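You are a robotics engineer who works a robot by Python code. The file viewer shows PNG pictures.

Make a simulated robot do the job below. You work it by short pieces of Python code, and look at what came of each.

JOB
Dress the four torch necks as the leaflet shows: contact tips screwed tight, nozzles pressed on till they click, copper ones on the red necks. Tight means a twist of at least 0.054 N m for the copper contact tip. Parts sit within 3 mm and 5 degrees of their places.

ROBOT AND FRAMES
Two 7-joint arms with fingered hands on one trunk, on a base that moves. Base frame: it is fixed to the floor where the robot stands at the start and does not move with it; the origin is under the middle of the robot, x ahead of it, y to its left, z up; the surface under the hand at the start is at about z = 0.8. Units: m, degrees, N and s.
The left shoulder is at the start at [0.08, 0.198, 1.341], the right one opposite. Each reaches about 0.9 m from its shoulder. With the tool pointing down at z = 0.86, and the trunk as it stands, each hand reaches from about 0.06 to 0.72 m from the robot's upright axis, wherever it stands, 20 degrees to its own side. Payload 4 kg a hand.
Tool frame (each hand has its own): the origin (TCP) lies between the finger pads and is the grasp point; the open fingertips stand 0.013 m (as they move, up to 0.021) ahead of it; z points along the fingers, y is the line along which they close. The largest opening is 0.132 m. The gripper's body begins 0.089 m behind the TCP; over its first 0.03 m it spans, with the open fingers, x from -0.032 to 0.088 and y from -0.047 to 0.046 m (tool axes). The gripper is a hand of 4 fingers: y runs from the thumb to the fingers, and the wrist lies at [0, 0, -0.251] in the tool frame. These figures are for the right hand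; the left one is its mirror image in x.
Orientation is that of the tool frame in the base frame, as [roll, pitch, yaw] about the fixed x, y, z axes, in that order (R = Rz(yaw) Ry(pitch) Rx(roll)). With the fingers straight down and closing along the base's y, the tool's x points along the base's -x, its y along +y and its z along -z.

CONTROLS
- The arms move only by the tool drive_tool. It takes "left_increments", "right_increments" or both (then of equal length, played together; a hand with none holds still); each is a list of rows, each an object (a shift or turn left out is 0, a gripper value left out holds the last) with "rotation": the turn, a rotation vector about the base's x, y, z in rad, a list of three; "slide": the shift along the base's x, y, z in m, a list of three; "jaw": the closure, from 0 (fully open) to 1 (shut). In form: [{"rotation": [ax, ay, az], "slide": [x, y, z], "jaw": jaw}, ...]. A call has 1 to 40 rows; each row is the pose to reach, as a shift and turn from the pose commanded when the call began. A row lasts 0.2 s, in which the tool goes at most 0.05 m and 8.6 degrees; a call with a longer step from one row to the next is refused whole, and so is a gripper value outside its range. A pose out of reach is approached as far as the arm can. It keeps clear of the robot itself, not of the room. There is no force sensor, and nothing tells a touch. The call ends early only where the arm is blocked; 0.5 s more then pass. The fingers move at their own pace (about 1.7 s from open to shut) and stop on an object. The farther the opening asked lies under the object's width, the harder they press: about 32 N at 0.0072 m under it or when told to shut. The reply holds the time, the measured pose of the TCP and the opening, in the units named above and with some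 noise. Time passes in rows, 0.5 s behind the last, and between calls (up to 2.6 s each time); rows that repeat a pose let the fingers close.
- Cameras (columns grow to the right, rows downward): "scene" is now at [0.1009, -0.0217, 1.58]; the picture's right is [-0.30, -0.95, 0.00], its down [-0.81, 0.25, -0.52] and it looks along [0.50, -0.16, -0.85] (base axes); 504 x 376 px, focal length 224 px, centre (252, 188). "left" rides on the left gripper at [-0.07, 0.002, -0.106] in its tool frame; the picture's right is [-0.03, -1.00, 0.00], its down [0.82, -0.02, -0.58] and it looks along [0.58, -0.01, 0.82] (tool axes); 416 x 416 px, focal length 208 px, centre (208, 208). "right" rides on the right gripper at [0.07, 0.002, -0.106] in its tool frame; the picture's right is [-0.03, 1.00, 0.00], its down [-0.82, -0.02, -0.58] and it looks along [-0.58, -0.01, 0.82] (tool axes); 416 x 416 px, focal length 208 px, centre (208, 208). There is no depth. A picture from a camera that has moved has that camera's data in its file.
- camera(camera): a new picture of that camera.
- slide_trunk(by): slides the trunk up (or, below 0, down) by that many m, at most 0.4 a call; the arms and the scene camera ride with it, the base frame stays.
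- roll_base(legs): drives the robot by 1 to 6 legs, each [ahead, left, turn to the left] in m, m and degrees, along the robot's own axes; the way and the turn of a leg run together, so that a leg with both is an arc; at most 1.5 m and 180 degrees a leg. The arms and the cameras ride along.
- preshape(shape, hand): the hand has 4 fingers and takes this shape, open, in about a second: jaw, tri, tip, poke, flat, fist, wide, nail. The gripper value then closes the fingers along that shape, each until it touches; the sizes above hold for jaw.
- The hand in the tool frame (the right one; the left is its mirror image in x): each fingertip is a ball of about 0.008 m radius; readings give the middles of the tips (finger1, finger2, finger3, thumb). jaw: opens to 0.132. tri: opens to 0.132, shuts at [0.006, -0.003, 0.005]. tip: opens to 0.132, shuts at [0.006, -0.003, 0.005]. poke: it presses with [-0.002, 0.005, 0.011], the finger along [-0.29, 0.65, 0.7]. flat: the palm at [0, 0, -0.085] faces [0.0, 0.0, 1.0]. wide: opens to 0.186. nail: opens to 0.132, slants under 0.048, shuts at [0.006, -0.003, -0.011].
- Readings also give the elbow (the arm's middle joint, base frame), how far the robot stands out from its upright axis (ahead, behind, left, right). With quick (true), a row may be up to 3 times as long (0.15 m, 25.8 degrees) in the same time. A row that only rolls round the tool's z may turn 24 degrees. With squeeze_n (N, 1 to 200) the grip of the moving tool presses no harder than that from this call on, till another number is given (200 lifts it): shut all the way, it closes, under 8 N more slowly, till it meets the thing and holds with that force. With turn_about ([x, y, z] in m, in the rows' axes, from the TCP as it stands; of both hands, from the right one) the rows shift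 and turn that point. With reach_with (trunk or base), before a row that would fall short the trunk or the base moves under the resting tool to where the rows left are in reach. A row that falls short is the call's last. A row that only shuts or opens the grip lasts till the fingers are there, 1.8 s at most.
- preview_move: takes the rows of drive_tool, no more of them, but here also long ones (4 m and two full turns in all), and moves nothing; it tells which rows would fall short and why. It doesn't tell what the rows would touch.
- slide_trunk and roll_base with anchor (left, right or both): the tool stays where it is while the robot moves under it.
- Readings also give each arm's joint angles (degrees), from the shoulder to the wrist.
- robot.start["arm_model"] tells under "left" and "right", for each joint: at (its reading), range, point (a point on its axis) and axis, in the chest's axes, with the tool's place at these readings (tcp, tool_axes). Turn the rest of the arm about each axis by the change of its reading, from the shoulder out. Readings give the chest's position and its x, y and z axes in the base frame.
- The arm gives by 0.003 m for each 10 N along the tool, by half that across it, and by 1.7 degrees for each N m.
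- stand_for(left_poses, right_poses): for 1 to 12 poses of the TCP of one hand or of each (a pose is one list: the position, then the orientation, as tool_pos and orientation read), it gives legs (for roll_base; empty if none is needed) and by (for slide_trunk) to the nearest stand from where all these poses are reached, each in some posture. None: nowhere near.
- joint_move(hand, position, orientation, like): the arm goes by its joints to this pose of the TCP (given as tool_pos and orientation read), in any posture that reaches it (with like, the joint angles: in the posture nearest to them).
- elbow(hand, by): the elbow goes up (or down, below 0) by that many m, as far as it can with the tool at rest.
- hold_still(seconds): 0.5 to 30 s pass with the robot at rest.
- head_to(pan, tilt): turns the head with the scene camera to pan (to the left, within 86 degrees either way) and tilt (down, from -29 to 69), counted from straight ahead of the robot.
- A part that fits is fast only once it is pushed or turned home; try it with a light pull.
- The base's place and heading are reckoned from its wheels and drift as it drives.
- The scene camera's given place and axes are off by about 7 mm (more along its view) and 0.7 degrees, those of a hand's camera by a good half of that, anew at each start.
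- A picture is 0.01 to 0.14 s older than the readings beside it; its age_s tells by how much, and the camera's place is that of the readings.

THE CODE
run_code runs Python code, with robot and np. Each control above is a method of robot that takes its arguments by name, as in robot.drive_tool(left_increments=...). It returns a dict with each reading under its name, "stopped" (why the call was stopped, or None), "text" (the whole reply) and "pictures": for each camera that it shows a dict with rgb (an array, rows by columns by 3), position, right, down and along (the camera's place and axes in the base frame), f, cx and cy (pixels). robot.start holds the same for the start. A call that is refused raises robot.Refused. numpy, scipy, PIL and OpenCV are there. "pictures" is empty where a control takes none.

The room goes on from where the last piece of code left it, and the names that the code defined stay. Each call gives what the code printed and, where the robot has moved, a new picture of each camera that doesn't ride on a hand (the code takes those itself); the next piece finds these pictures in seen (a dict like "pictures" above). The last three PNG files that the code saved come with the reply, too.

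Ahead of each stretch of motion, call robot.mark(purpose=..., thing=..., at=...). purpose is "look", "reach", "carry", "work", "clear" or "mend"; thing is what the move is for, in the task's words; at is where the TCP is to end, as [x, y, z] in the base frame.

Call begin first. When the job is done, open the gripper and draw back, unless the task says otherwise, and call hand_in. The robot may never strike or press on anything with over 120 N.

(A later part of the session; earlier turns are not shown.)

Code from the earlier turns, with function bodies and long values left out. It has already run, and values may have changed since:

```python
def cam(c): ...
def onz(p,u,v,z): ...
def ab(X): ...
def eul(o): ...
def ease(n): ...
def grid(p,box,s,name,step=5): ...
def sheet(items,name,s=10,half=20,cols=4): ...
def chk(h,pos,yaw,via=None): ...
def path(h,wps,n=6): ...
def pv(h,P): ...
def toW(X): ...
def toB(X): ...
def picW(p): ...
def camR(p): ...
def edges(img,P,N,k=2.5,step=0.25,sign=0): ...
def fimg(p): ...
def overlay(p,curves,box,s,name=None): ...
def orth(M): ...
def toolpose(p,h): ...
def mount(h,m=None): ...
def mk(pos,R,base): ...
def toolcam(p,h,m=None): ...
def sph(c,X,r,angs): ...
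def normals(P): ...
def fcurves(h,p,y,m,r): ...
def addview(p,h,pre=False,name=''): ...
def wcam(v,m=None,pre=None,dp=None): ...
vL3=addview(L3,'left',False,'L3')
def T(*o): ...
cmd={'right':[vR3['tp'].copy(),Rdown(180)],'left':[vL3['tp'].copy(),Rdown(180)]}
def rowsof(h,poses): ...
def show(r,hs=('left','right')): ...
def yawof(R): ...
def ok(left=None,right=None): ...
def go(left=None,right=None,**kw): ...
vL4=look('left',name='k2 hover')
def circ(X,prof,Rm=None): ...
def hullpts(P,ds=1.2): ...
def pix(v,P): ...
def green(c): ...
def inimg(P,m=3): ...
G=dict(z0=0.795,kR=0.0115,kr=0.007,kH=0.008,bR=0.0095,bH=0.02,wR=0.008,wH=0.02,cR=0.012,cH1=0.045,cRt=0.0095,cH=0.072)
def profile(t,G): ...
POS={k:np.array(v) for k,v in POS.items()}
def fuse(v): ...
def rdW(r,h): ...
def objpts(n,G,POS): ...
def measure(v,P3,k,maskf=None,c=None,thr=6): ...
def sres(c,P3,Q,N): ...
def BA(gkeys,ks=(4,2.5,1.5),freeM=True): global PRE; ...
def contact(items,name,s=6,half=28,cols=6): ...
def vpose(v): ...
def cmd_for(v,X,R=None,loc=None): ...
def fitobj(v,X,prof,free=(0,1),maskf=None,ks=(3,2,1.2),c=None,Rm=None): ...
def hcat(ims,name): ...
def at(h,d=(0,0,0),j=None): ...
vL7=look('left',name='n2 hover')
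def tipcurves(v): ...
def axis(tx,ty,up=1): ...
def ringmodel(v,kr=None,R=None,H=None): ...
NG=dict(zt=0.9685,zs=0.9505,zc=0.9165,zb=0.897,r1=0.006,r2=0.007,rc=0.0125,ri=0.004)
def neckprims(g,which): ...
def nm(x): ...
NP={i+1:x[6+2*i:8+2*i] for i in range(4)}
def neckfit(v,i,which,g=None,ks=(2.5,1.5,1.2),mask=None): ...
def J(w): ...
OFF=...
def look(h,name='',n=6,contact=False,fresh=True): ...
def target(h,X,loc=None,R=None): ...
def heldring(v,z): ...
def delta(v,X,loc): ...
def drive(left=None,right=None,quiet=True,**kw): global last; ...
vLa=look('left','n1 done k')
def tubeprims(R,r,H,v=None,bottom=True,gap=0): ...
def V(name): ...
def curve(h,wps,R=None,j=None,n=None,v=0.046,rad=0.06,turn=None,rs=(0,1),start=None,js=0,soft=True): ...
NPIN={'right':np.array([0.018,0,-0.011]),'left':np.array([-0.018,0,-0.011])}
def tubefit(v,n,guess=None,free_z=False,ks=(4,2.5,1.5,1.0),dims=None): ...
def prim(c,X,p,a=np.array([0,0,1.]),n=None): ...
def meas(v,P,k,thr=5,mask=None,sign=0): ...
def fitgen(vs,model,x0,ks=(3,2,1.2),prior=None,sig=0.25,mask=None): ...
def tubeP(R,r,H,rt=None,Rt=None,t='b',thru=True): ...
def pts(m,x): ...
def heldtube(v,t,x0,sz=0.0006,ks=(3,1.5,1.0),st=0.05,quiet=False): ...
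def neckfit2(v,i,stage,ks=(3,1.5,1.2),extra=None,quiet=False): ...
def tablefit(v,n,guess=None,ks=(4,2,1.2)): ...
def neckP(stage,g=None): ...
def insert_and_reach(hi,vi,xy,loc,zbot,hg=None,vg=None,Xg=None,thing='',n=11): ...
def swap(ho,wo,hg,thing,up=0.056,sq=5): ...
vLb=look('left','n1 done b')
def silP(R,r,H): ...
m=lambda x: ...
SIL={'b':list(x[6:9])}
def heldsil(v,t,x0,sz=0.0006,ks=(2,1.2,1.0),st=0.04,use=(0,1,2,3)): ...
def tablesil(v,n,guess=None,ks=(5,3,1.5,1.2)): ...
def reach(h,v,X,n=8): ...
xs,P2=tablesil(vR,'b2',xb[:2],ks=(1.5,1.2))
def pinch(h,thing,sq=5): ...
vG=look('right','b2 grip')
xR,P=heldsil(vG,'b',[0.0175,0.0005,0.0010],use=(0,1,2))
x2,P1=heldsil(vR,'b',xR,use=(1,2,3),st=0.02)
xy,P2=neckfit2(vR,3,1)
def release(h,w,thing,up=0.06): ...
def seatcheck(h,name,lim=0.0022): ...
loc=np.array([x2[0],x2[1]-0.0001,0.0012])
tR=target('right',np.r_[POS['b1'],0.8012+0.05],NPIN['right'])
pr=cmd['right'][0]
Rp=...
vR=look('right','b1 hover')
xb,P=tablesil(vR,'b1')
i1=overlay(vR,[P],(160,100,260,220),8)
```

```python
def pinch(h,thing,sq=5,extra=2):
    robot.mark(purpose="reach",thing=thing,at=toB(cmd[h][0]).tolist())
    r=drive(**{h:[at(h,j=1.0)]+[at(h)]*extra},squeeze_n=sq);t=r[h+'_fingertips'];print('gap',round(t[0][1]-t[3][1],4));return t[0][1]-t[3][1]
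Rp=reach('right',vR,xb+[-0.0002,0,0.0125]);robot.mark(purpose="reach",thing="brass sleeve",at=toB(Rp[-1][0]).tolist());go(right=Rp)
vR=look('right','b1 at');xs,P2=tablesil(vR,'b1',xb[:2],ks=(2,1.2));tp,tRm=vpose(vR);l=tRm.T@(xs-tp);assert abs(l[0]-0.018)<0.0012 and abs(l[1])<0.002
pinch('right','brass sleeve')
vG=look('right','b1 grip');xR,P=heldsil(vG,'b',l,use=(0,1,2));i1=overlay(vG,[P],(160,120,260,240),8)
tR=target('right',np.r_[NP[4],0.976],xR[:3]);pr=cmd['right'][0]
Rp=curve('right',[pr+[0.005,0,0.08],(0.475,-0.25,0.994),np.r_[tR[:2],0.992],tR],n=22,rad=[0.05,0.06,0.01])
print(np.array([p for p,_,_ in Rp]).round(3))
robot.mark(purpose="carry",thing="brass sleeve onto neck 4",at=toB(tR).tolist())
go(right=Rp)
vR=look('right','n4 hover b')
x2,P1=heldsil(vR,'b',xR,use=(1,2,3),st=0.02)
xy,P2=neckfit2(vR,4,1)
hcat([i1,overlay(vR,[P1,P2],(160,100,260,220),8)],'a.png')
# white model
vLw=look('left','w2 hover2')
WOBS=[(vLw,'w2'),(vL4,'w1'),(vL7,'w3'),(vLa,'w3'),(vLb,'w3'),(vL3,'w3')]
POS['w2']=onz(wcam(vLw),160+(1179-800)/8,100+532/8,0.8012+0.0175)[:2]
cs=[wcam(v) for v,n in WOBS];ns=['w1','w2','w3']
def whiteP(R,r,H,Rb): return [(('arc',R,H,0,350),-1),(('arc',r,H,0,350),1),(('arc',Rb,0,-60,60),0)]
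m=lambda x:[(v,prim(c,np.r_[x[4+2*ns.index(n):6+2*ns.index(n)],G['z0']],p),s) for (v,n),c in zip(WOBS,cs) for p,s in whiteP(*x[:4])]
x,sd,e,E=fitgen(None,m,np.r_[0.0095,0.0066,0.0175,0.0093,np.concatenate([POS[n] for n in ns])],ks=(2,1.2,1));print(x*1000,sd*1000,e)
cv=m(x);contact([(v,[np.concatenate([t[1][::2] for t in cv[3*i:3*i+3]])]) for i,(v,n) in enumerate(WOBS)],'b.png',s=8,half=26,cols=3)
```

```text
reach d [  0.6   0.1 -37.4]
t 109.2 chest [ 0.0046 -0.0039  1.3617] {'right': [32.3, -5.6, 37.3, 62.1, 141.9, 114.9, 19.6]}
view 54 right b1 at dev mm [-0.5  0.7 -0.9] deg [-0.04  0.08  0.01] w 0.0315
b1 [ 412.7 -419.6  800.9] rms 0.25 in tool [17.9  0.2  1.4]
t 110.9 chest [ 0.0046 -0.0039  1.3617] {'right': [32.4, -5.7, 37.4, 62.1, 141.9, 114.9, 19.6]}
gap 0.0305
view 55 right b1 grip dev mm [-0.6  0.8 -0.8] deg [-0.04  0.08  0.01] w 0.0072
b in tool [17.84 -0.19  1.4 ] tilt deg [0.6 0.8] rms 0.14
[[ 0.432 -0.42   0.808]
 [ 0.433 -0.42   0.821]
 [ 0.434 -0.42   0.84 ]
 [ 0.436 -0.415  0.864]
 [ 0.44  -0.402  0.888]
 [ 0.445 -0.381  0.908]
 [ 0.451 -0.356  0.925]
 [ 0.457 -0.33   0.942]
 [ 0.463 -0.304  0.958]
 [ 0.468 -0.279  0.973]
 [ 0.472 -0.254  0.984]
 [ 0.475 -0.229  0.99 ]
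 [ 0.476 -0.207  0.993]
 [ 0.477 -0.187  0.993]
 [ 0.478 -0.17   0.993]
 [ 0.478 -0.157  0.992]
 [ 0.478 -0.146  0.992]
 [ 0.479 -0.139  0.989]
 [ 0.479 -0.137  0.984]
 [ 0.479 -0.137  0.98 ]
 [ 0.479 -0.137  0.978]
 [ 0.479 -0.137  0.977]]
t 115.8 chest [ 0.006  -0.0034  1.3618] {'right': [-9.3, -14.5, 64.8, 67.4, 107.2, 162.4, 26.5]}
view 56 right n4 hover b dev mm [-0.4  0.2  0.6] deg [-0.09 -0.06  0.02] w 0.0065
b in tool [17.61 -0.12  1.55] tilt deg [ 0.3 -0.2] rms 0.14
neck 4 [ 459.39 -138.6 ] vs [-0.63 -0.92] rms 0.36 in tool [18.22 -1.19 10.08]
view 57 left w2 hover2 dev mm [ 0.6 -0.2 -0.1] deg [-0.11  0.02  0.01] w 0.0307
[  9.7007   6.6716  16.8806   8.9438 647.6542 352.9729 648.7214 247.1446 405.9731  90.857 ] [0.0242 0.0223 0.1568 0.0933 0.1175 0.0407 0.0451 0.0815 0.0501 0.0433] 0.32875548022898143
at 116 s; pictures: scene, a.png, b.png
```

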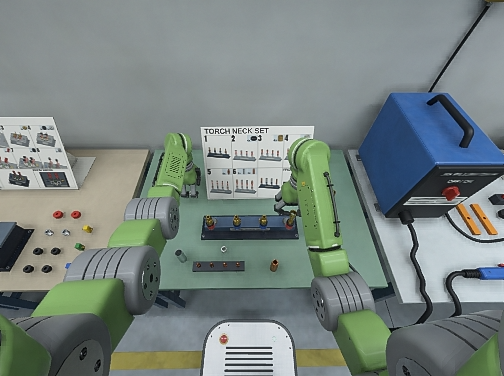

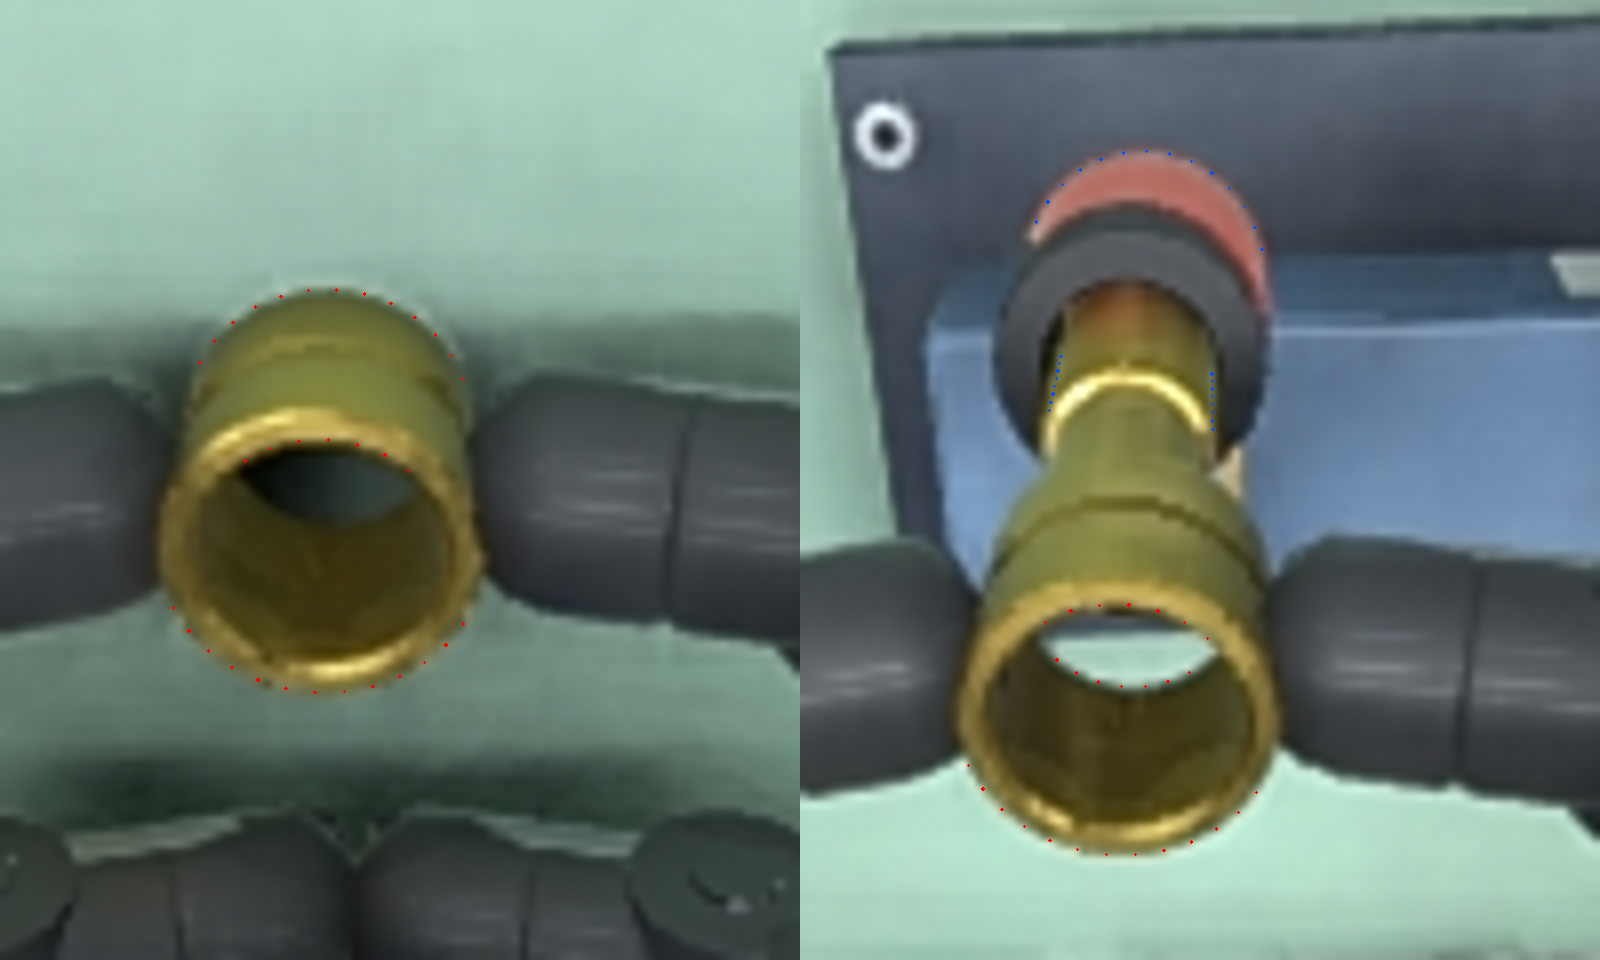

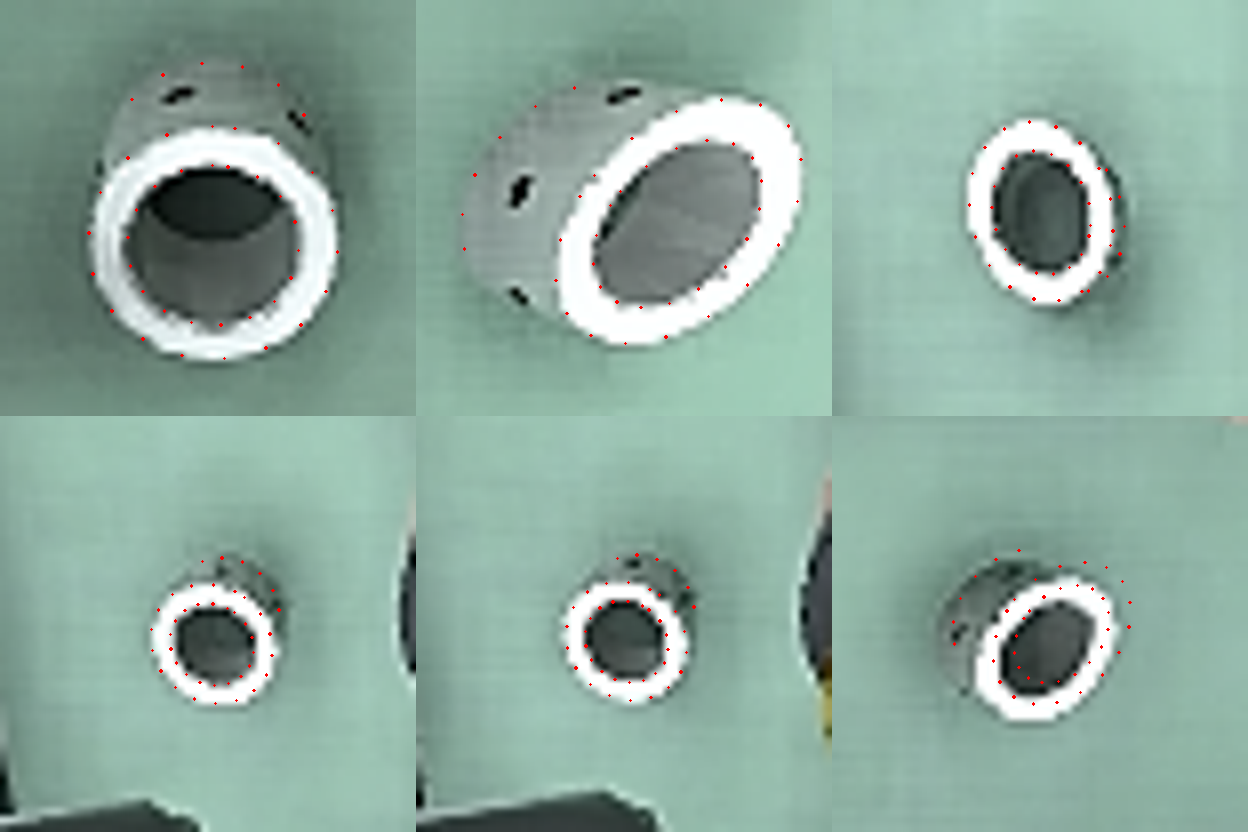

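```python
WD=list(x[:4])
for i,n in enumerate(ns): POS[n]=x[4+2*i:6+2*i]
def tablew(v,n,guess=None,ks=(4,2,1.2)):
    c=wcam(v);m=lambda x:[(v,prim(c,x,p),s) for p,s in whiteP(*WD)[:2]]
    x,sd,e,E=fitgen(None,m,np.r_[POS[n] if guess is None else guess,G['z0']],ks=ks,prior=lambda x:(x[2]-G['z0'])/0.00003)
    tp,tRm=vpose(v);print(n,(x*1000).round(1),'rms',round(e,2),'in tool',(tRm.T@(x[:3]-tp)*1000).round(1))
    return x,pts(m,x)
xw,P=tablew(vLw,'w2')
loc=np.array([0.0177,x2[1],0.0014])
insert_and_reach('right',vR,xy,loc,NG['zk']+0.001,'left',vLw,xw+[0,0,0.0105],thing='brass sleeve onto neck 4')
seatcheck('right','n4 seat b')
vL=look('left','w2 at');xw,P=tablew(vL,'w2',xw[:2]);overlay(vL,[P],(160,120,260,240),8,'a.png')
```

```text
w2 [648.7 247.1 801.2] rms 0.3 in tool [-13.3   1.6  36.9]
insert d [ -0.5  -1.1 -47.1]
reach d [ -1.7  -4.8 -37.4]
t 118.5 chest [ 0.006  -0.0034  1.3618] {'left': [3.4, 53.8, -5.7, 24.7, 154.8, 86.6, -28.9], 'right': [-9.2, -9.9, 49.0, 75.8, 115.4, 153.3, 34.6]}
view 58 right n4 seat b dev mm [-0.5  1.6  1.2] deg [-0.06  0.08 -0.03] w 0.0066
view 59 left w2 at dev mm [ 1.  -0.2 -0.2] deg [-0.02  0.01  0.01] w 0.0307
w2 [648.  247.9 801.2] rms 0.3 in tool [-18.8   0.9  -0.6]
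at 119 s; pictures: scene, b.png, a.png
```

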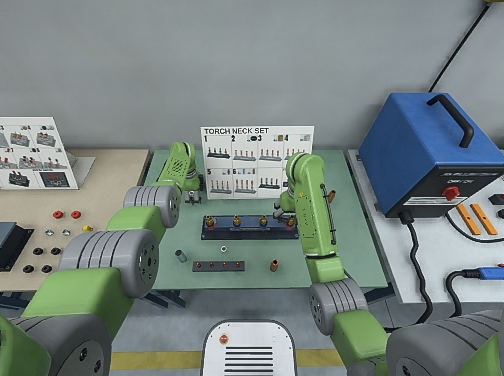

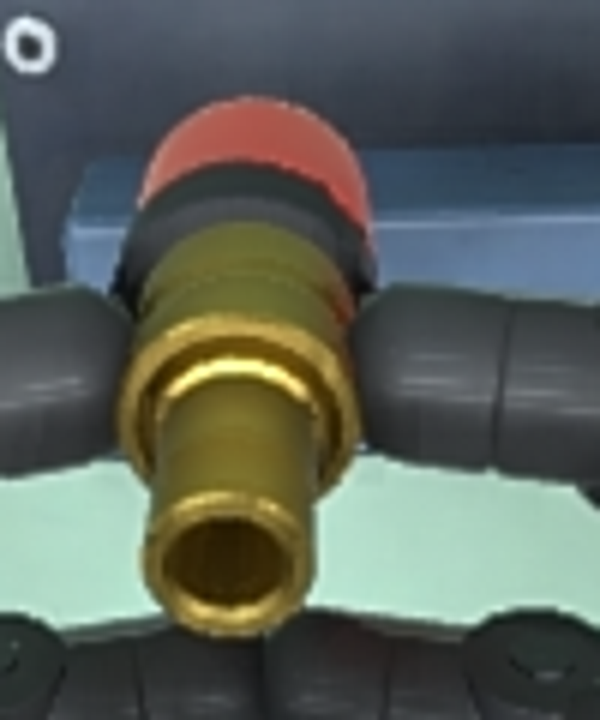

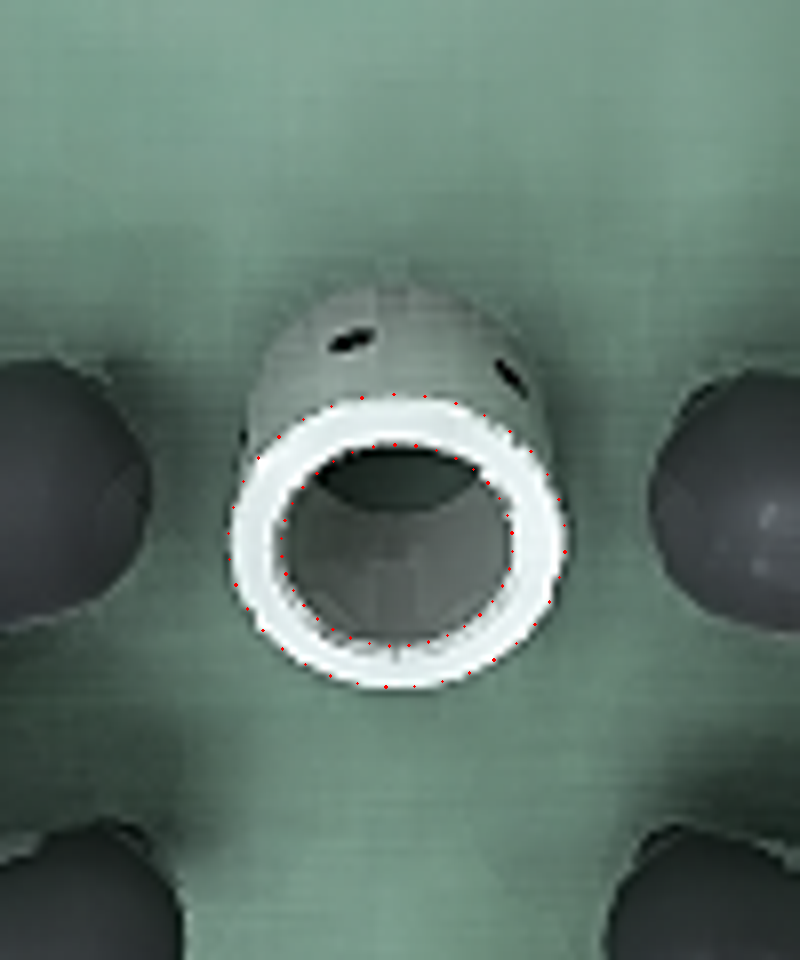

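```python
def swap(ho,wo,hg,thing,up=0.056,sq=5,d=(0,0,0)):
    P={}
    P[ho]=[at(ho,j=J(wo))]
    P[hg]=[at(hg,d,j=1.0),at(hg,d),at(hg,d)];robot.mark(purpose="reach",thing=thing,at=toB(cmd[hg][0]).tolist())
    if np.any(d): P[hg]=[at(hg,d)]+P[hg][:2];P[ho]=[at(ho)]+P[ho]
    r=drive(**P,squeeze_n=sq);t=r[hg+'_fingertips'];print('gap',round(t[0][1]-t[3][1],4))
    P={}
    P[ho]=curve(ho,[cmd[ho][0]+[0,0,up]],n=6,soft=False)
    P[hg]=[at(hg,(0,0,z)) for z in (0.005,0.013,0.021,0.029,0.037,0.045)]
    robot.mark(purpose="carry",thing=thing,at=toB(cmd[hg][0]+[0,0,0.045]).tolist())
    go(**P)
swap('right',0.030,'left','white gas diffuser for neck 3',up=0.052,d=(-0.0007,0.0006,0))
vL=look('left','w2 lifted');vRc=look('right','n4 done b')
c=toolcam(vL,'left')
m=lambda x:[(vL,prim(c,x[:3],p,axis(0,0,-1)),s) for p,s in [(('arc',x[3],x[5],-70,70),-1),(('arc',x[3],x[5],115,245),-1),(('arc',x[4],x[5],0,350),1),(('arc',x[6],0,-60,60),0),(('arc',x[7],0,145,215),0)]]
x,sd,e,E=fitgen(None,m,[-0.018,0,-0.0005,0.0097,0.0067,0.017,0.0094,0.007],ks=(2.5,1.2,1),prior=lambda x:np.r_[(x[2]+0.0005)/0.0003,(x[6]-0.0095)/0.0003,(x[7]-0.007)/0.0003]);print(x*1000,sd*1000,e)
hcat([overlay(vL,[pts(m,x)],(160,120,260,240),8),grid(vRc,(160,100,260,220),8,None)],'a.png')
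```

```text
t 121.3 chest [ 0.0059 -0.0033  1.3618] {'left': [3.6, 51.8, -4.2, 26.5, 154.2, 88.2, -29.6], 'right': [-9.2, -10.0, 48.8, 76.0, 115.5, 153.1, 34.7]}
gap 0.0294
t 123.0 chest [ 0.0057 -0.0034  1.3618] {'left': [3.7, 40.7, 8.0, 38.3, 146.9, 105.2, -37.1], 'right': [-9.3, -14.9, 66.3, 66.7, 105.8, 163.8, 25.2]}
view 60 left w2 lifted dev mm [-2.4  1.5 -0.8] deg [-0.1  -0.02 -0.  ] w 0.0058
view 61 right n4 done b dev mm [-0.6  1.9 -0.1] deg [-0.02  0.13  0.05] w 0.0304
[-17.4674   0.5521  -0.5116   9.6909   6.7791  16.894    9.588    7.0507] [0.2442 0.0324 0.2985 0.0572 0.0464 0.3342 0.1563 0.187 ] 0.20970710182022576
at 123 s; pictures: scene, a.png
```

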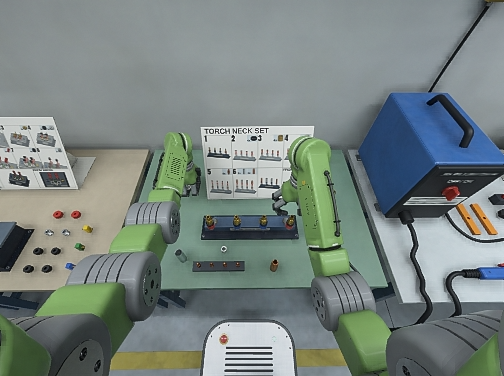

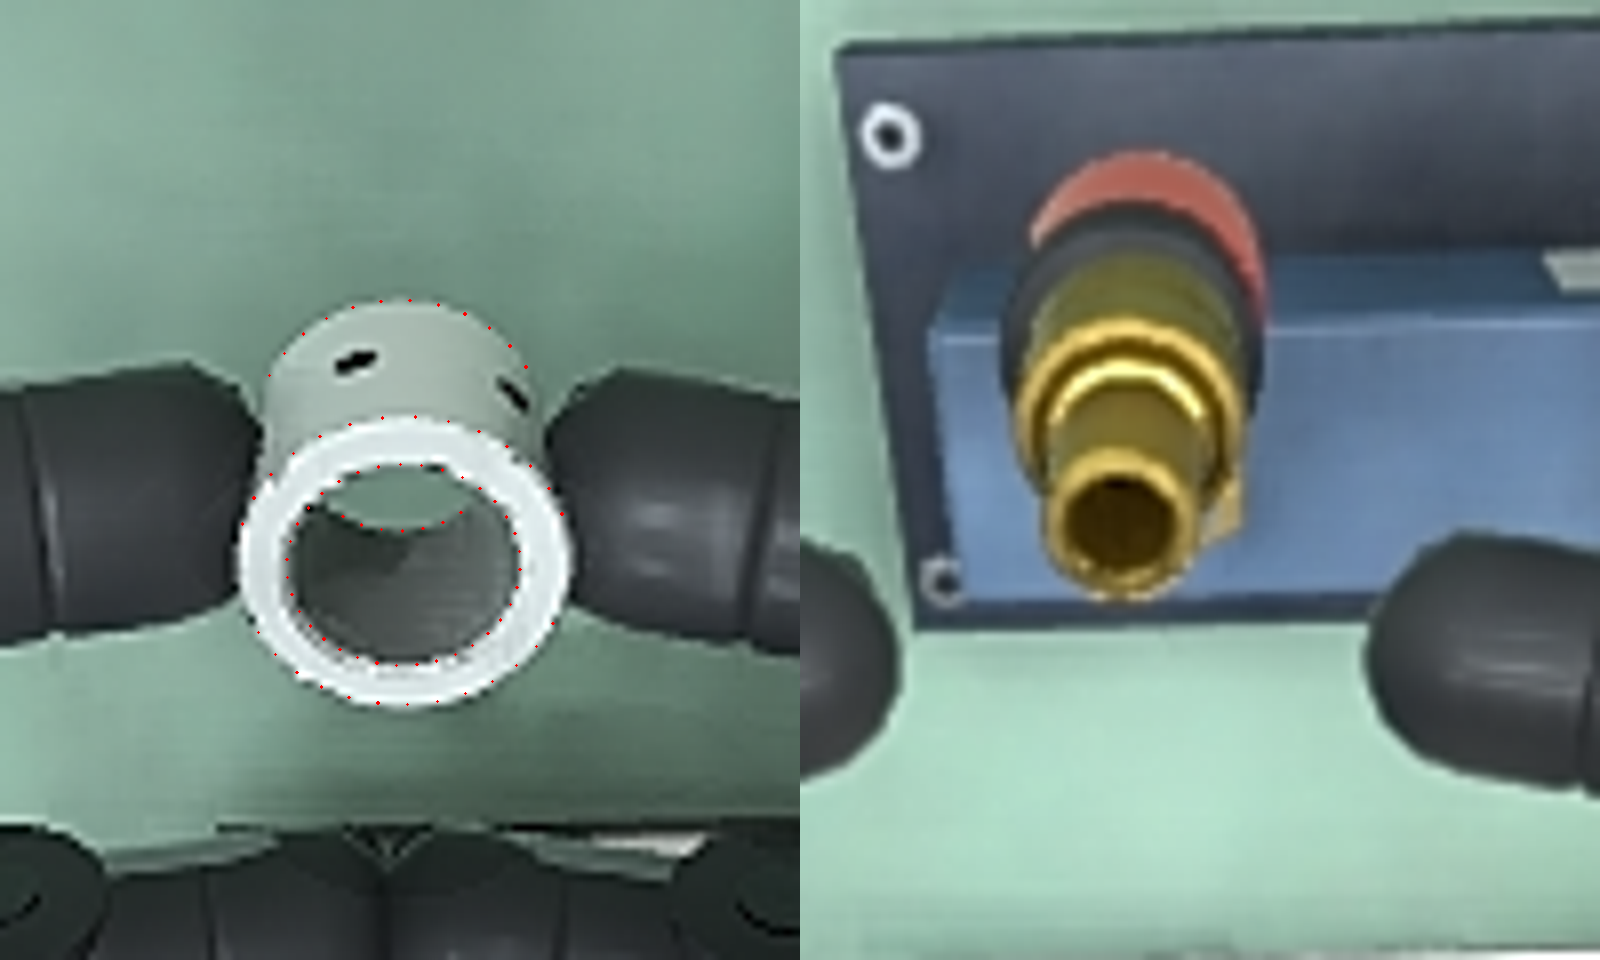

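```python
WH=dict(R=0.00969,r=0.00678,H=0.0169,Rb=0.00958,rb=0.00705)
def heldw(v,x0,sz=0.0004,st=0.03,ks=(2.5,1.2,1),use=(0,1,2,3,4)):
    c=toolcam(v,v['h']);W_=WH
    L=[(('arc',W_['R'],W_['H'],-70,70),-1),(('arc',W_['R'],W_['H'],115,245),-1),(('arc',W_['r'],W_['H'],0,350),1),(('arc',W_['Rb'],0,-60,60),0),(('arc',W_['rb'],0,145,215),0)];L=[L[i] for i in use]
    m=lambda x:[(v,prim(c,x[:3],p,axis(x[3],x[4],-1)),s) for p,s in L]
    x0=np.r_[x0[:3],0,0] if len(x0)==3 else np.array(x0)
    x,sd,e,E=fitgen(None,m,x0,ks=ks,prior=lambda x:np.r_[(x[3:5]-x0[3:5])/st,(x[2]-x0[2])/sz])
    print('w in tool',(x[:3]*1000).round(2),'tilt deg',np.degrees(x[3:5]).round(1),'rms',round(e,2));return x,pts(m,x)
xL,_=heldw(vL,[-0.0175,0.0005,-0.0005]);vLheld=vL
TOP=[('n2 on',2),('n2 seat',2),('n2 done',2),('n4 hover',4),('n4 hover',3),('n4 seat k',4),('n4 done k',4),('n4 done k',3),('n1 seat k',1),('n1 done k',1),('n1 done k',2),('n3 hover k',2),('n3 hover k',4),('n3 seat k',3),('n3 done k',3),('n1 seat b',1),('n1 done b',1),('n2 hover b',1),('n2 hover b',3),('n2 seat b',2),('n3 seat b',3),('n4 seat b',4),('n4 done b',4),('n3 hover b',2),('n3 hover b',4),('n4 hover b',3)]
ims=[];RES=[]
for name,i in TOP:
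    v=V(name);c=wcam(v)
    m=lambda x:[(v,prim(c,[x[0],x[1],0.9685],p),s) for p,s in [(('arc',x[2],0,0,350),1),(('arc',x[3],-0.0004,100,260),0)]]
    x,sd,e,E=fitgen(None,m,np.r_[NP[i],0.0042,0.006],ks=(3,1.5,1.2),prior=lambda x:(x[2:]-[0.0042,0.006])/0.0002)
    mc=lambda x:[(v,prim(c,np.r_[x,0],('arc',NG['rc'],NG['zb'],-70,70)),0)]
    xc,sd,ec,E=fitgen(None,mc,NP[i],ks=(3,1.5,1.2))
    print(name,v['h'],i,'top',((x[:2]-NP[i])*1000).round(2),'r',(x[2:]*1000).round(2),round(e,2),'collar-top',((xc-x[:2])*1000).round(2),round(ec,2))
    ims.append((v,[pts(m,x)[::2],pts(mc,xc)]))
contact(ims,'a.png',s=3,half=44,cols=6)
```

```text
w in tool [-17.48   0.52  -0.53] tilt deg [0.  0.1] rms 0.2
n2 on left 2 top [0.89 0.43] r [4.56 6.05] 0.12 collar-top [ 0.17 -0.29] 0.24
n2 seat left 2 top [-0.81  0.71] r [4.59 6.05] 0.19 collar-top [ 0.04 -0.37] 0.16
n2 done left 2 top [ 0.48 -0.12] r [4.5 6. ] 0.19 collar-top [ 0.12 -0.25] 0.12
n4 hover right 4 top [ 0.68 -0.03] r [4.49 4.59] 0.32 collar-top [-0.26 -0.26] 0.13
n4 hover right 3 top [ 0.23 -0.55] r [4.08 6.59] 0.34 collar-top [-0.54  0.19] 0.3
n4 seat k right 4 top [-0.23  1.13] r [4.07 6.79] 0.38 collar-top [-0.51 -0.04] 0.14
n4 done k right 4 top [-0.98 -0.38] r [4.15 6.56] 0.35 collar-top [ 0.01 -0.09] 0.12
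n4 done k right 3 top [-0.75 -0.4 ] r [4.32 6.27] 0.4 collar-top [-0.69  0.02] 0.28
n1 seat k left 1 top [-0.67  0.04] r [4.61 6.17] 0.33 collar-top [ 0.24 -0.64] 0.35
n1 done k left 1 top [ 0.32 -0.64] r [4.55 6.  ] 0.22 collar-top [ 0.07 -0.18] 0.21
n1 done k left 2 top [ 0.44 -0.32] r [4.26 6.41] 0.25 collar-top [ 0.26 -0.43] 0.07
n3 hover k right 2 top [0.87 0.06] r [3.99 5.09] 0.42 collar-top [-0.32  0.28] 0.28
n3 hover k right 4 top [ 0.   -0.07] r [4.  4.5] 0.4 collar-top [ 0.1 -0.5] 0.26
n3 seat k right 3 top [-1.09 -0.38] r [3.99 6.79] 0.34 collar-top [ 0.07 -0.09] 0.15
n3 done k right 3 top [-0.88 -0.5 ] r [4.24 6.31] 0.26 collar-top [-0.16 -0.34] 0.15
n1 seat b left 1 top [-0.23  0.39] r [4.69 6.14] 0.31 collar-top [ 0.18 -0.14] 0.41
n1 done b left 1 top [-0.51 -0.47] r [4.55 6.04] 0.15 collar-top [ 0.16 -0.15] 0.28
n2 hover b right 1 top [ 0.26 -0.88] r [4.   6.58] 0.28 collar-top [-0.34  0.44] 0.3
n2 hover b right 3 top [-0.89 -0.31] r [4.05 5.34] 0.4 collar-top [-0.25 -0.55] 0.19
n2 seat b right 2 top [1.36 0.04] r [4.13 5.23] 0.43 collar-top [-0.52  0.26] 0.19
n3 seat b right 3 top [-1.03  0.82] r [4.05 6.76] 0.47 collar-top [ 0.1  -0.12] 0.25
n4 seat b right 4 top [-0.54  0.5 ] r [4.09 6.62] 0.41 collar-top [-0.09 -0.12] 0.1
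n4 done b right 4 top [-0.36 -1.17] r [4.15 6.49] 0.28 collar-top [-0.12 -0.1 ] 0.1
n3 hover b right 2 top [0.56 0.12] r [4.05 6.21] 0.34 collar-top [-0.27  0.27] 0.3
n3 hover b right 4 top [-0.34  0.08] r [4.05 4.52] 0.46 collar-top [ 0.11 -0.5 ] 0.27
n4 hover b right 3 top [-0.5  -0.84] r [4.49 6.39] 0.26 collar-top [-0.36 -0.28] 0.28
at 123 s; pictures: a.png
```

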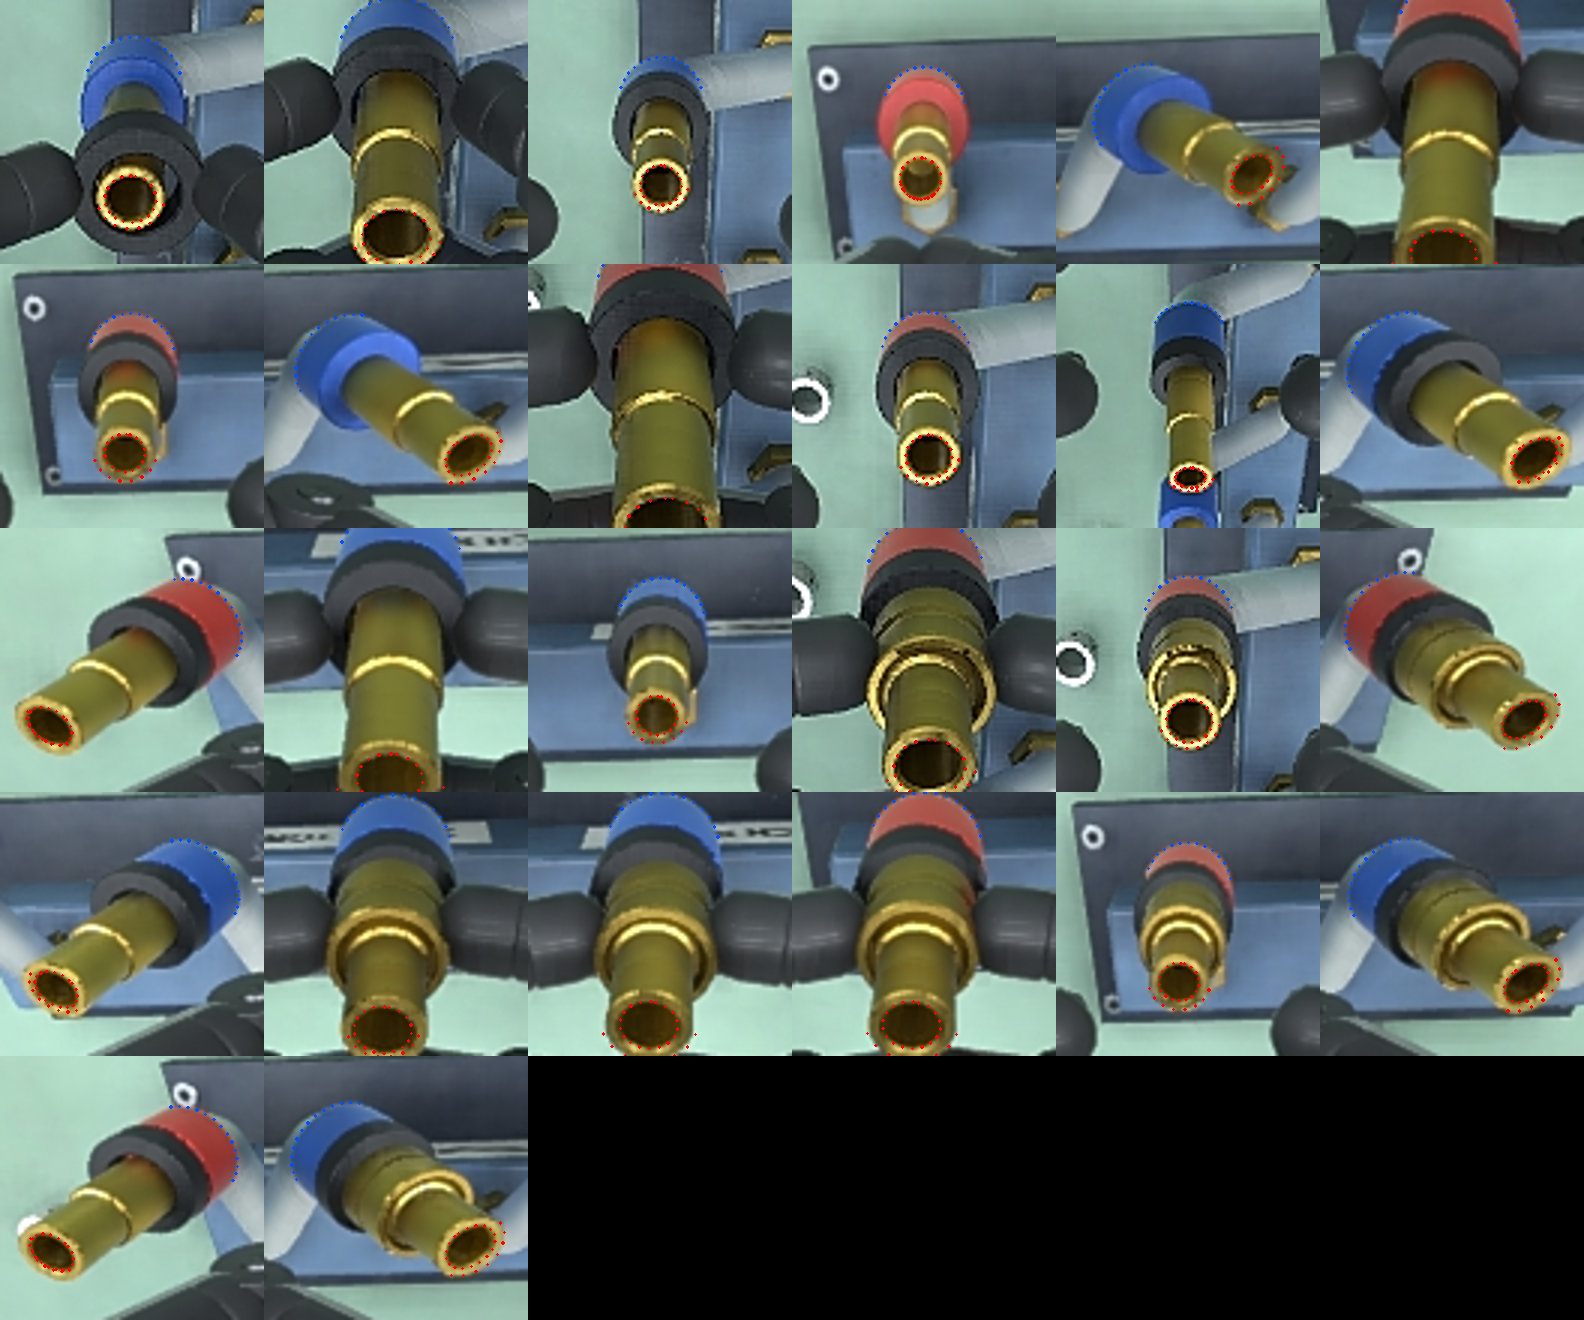

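```python
NP={i:np.array([0.4557+0.0014*(i-1),0.1321-0.09*(i-1)]) for i in (1,2,3,4)}
NG['zt']=0.9685;NG['zB']=0.9485
CB={'left':np.array([0.00013,-0.00025]),'right':np.array([-0.00015,-0.0001])}
def neckc(v,i,ks=(3,1.5,1.2)):
    c=wcam(v);m=lambda x:[(v,prim(c,np.r_[x,0],('arc',NG['rc'],NG['zb'],-72,72),n=24),0)]
    x,sd,e,E=fitgen(None,m,NP[i],ks=ks);P=pts(m,x);x=x-CB[v['h']];tp,tRm=vpose(v)
    print('neck',i,'vs map',((x-NP[i])*1000).round(2),'rms',round(e,2),'in tool',(tRm.T@(np.r_[x,NG['zt']]-tp)*1000).round(2));return x,P
tL=target('left',np.r_[NP[3],0.974],xL[:3]);pl=cmd['left'][0]
tR=target('right',np.r_[POS['w4'],0.8012+0.048],NPIN['right'])
Lp=curve('left',[(0.62,0.228,0.93),(0.51,0.14,0.995),np.r_[tL[:2],0.99],tL],n=24,rad=[0.05,0.06,0.01])
Rp=curve('right',[(0.52,-0.225,0.985),np.r_[tR[:2],0.91],tR],n=18,rad=0.04)
print(np.array([p for p,_,_ in Lp]).round(3));print(np.array([p for p,_,_ in Rp]).round(3))
robot.mark(purpose="carry",thing="white gas diffuser onto neck 3",at=toB(tL).tolist())
go(Lp,Rp)
vL=look('left','n3 hover w');vR=look('right','w4 hover')
x2,P1=heldw(vL,xL);xy,P2=neckc(vL,3);xw,P3=tablew(vR,'w4')
hcat([overlay(vL,[P1,P2],(160,100,260,220),8),overlay(vR,[P3],(160,100,260,220),8)],'a.png')
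```

```text
[[ 0.646  0.23   0.851]
 [ 0.642  0.23   0.863]
 [ 0.636  0.23   0.881]
 [ 0.627  0.227  0.903]
 [ 0.613  0.22   0.925]
 [ 0.594  0.207  0.944]
 [ 0.572  0.189  0.959]
 [ 0.549  0.171  0.972]
 [ 0.527  0.149  0.984]
 [ 0.511  0.122  0.991]
 [ 0.499  0.094  0.994]
 [ 0.492  0.066  0.993]
 [ 0.485  0.04   0.993]
 [ 0.48   0.017  0.992]
 [ 0.474 -0.004  0.991]
 [ 0.47  -0.022  0.991]
 [ 0.466 -0.037  0.991]
 [ 0.463 -0.049  0.99 ]
 [ 0.461 -0.059  0.99 ]
 [ 0.46  -0.064  0.985]
 [ 0.46  -0.065  0.98 ]
 [ 0.46  -0.065  0.977]
 [ 0.46  -0.065  0.975]
 [ 0.46  -0.065  0.973]]
[[ 0.48  -0.143  0.982]
 [ 0.485 -0.153  0.982]
 [ 0.492 -0.168  0.983]
 [ 0.501 -0.186  0.984]
 [ 0.511 -0.206  0.982]
 [ 0.52  -0.225  0.972]
 [ 0.528 -0.24   0.956]
 [ 0.533 -0.25   0.936]
 [ 0.537 -0.257  0.917]
 [ 0.539 -0.262  0.898]
 [ 0.54  -0.264  0.882]
 [ 0.54  -0.264  0.868]
 [ 0.54  -0.264  0.858]
 [ 0.54  -0.264  0.849]
 [ 0.54  -0.264  0.844]
 [ 0.54  -0.264  0.841]
 [ 0.54  -0.264  0.839]
 [ 0.54  -0.264  0.838]]
t 128.3 chest [ 0.0053 -0.0044  1.3623] {'left': [-35.0, 4.8, 46.2, 66.4, 108.1, 161.5, -37.1], 'right': [7.8, 9.2, 25.4, 64.6, 137.4, 123.0, 39.5]}
view 62 left n3 hover w dev mm [-2.2 -2.1  0.1] deg [ 0.02 -0.03  0.02] w 0.0057
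view 63 right w4 hover dev mm [-1.1  0.6 -0.2] deg [0.06 0.1  0.04] w 0.0304
w in tool [-17.56   0.33  -0.22] tilt deg [ 0.1 -2.2] rms 0.22
neck 3 vs map [0.55 0.34] rms 0.25 in tool [-19.    -1.25   5.03]
w4 [ 521.1 -263.7  801.2] rms 0.2 in tool [17.8  0.3 36.9]
at 128 s; pictures: scene, a.png
```

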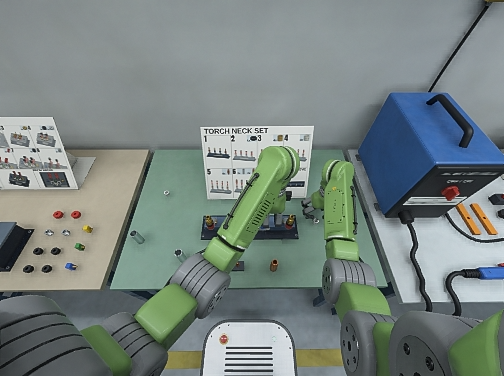

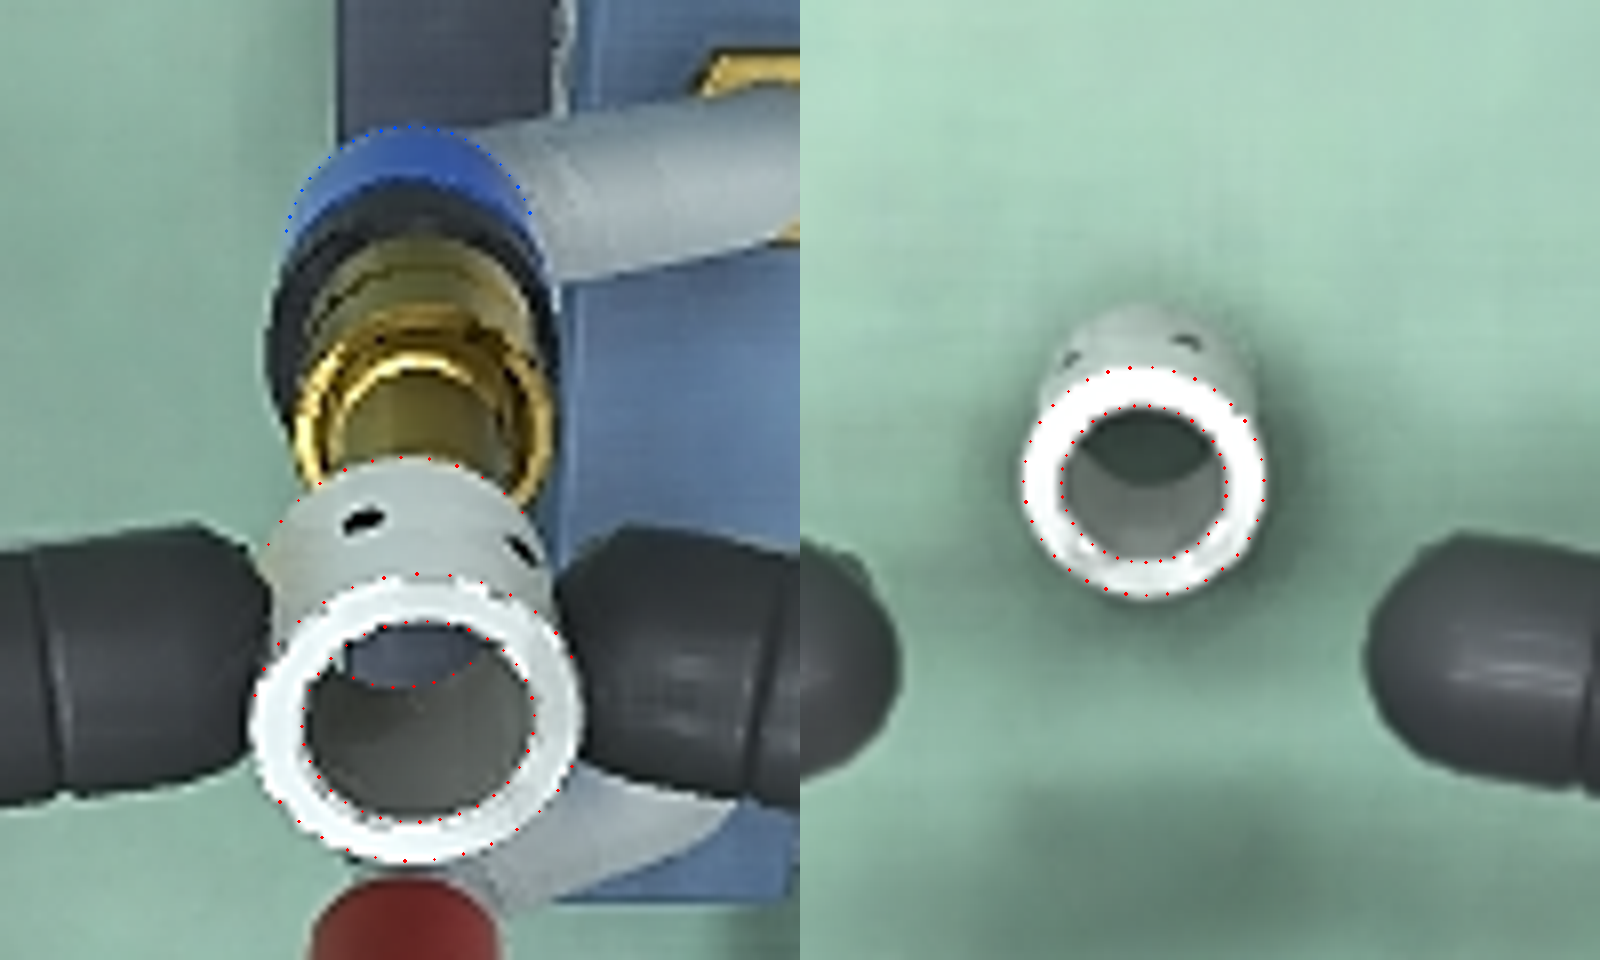

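```python
d=delta(vL,np.r_[xy,0.9715],x2[:3]);print(d)
pl=cmd['left'][0]
Lp=curve('left',[pl+d*[0.7,0.7,1]],n=3,soft=False)
Rp=reach('right',vR,xw+[0,0,0.0105])
robot.mark(purpose="carry",thing="white gas diffuser onto neck 3",at=toB(Lp[-1][0]).tolist())
go(Lp,Rp)
vL=look('left','n3 hover w2');vR=look('right','w4 at')
x2,P1=heldw(vL,x2);xy,P2=neckc(vL,3);xw,P3=tablew(vR,'w4',xw[:2])
hcat([overlay(vL,[P1,P2],(160,100,260,220),8),overlay(vR,[P3],(160,100,260,220),8)],'a.png')
```

```text
[ 0.0016  0.0014 -0.0023]
reach d [  0.2   0.4 -37.4]
t 130.7 chest [ 0.0054 -0.0045  1.3623] {'left': [-34.5, 5.1, 45.4, 66.8, 108.8, 160.8, -36.9], 'right': [7.8, 11.8, 19.7, 61.5, 142.6, 113.6, 44.8]}
view 64 left n3 hover w2 dev mm [-0.3  0.  -0.2] deg [ 0.01  0.04 -0.03] w 0.0057
view 65 right w4 at dev mm [ 0.2 -0.3 -1.2] deg [ 0.05  0.1  -0.03] w 0.0304
w in tool [-17.58   0.31  -0.24] tilt deg [ 0.3 -2.2] rms 0.26
neck 3 vs map [0.44 0.08] rms 0.35 in tool [-16.55   1.07   2.59]
w4 [ 522.  -263.7  801.2] rms 0.19 in tool [17.9  0.5 -1. ]
at 131 s; pictures: scene, a.png
```

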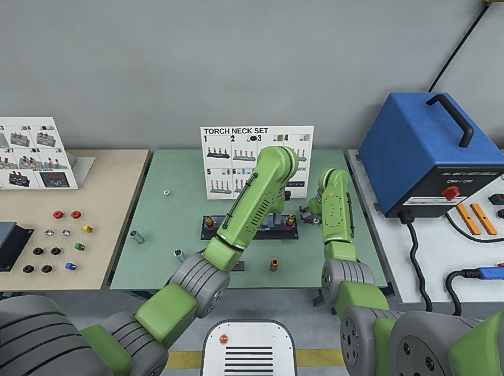

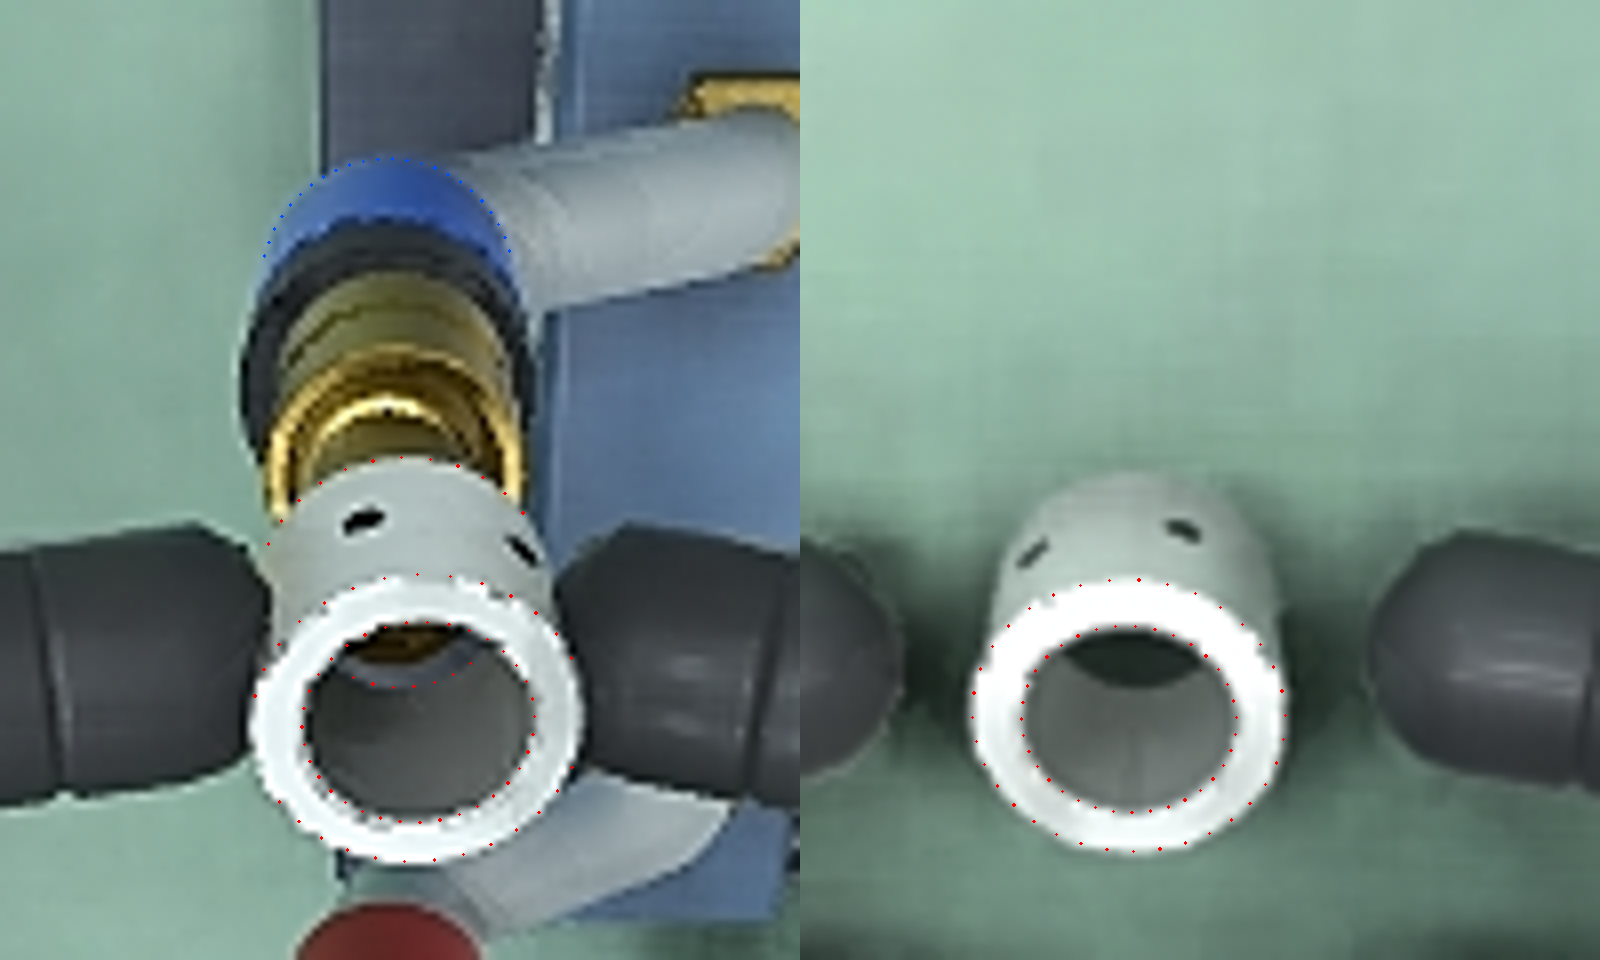

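```python
def insert(h,v,xy,x,zbot,thing,n=8,gain=1.0,H=0.0169):
    loc=x[:3].copy();d=delta(v,np.r_[xy,zbot],loc);d[:2]*=gain;p=cmd[h][0]
    a=axis(x[3],x[4],-1);tp,tRm=vpose(v);drift=-(tRm@a)[:2]*H/2
    print('insert d',(d*1000).round(2),'drift',(drift*1000).round(2))
    gap=(tp+tRm@loc)[2]-NG['zt']
    P=[(p+np.r_[d[:2],-gap*0.3],cmd[h][1],None),(p+np.r_[d[:2],-gap*0.7],cmd[h][1],None)]
    z0=-gap*0.7
    for s in 0.3*np.arange(1,n+1)/n+0.7*(1-np.cos(np.pi*np.arange(1,n+1)/n))/2:
        P.append((p+np.r_[d[:2]+drift*s,z0+(d[2]-z0)*s],cmd[h][1],None))
    robot.mark(purpose="carry",thing=thing,at=toB(P[-1][0]).tolist())
    return P
Lp=insert('left',vL,xy,x2,NG['zB']+0.0008,'white gas diffuser onto neck 3',gain=0.95)
go(Lp)
vS=look('left','n3 seat w',contact=True);x3,P1=heldw(vS,x2,use=(0,1,3),sz=0.002)
xy3,P2=neckc(vS,3)
overlay(vS,[P1,P2],(160,110,260,230),8,'a.png')
```

```text
insert d [ -0.73  -0.98 -22.02] drift [-0.34  0.04]
t 132.9 chest [ 0.005  -0.0046  1.3623] {'left': [-34.6, 6.8, 38.1, 70.8, 113.3, 155.7, -32.2]}
view 66 left n3 seat w dev mm [-1.1  0.7 -0.3] deg [ 0.04 -0.06  0.04] w 0.0059
w in tool [-17.61   0.5   -1.41] tilt deg [-0.5 -1.7] rms 0.36
neck 3 vs map [-0.79  0.41] rms 0.34 in tool [-17.1    0.33 -19.59]
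at 133 s; pictures: scene, a.png
```

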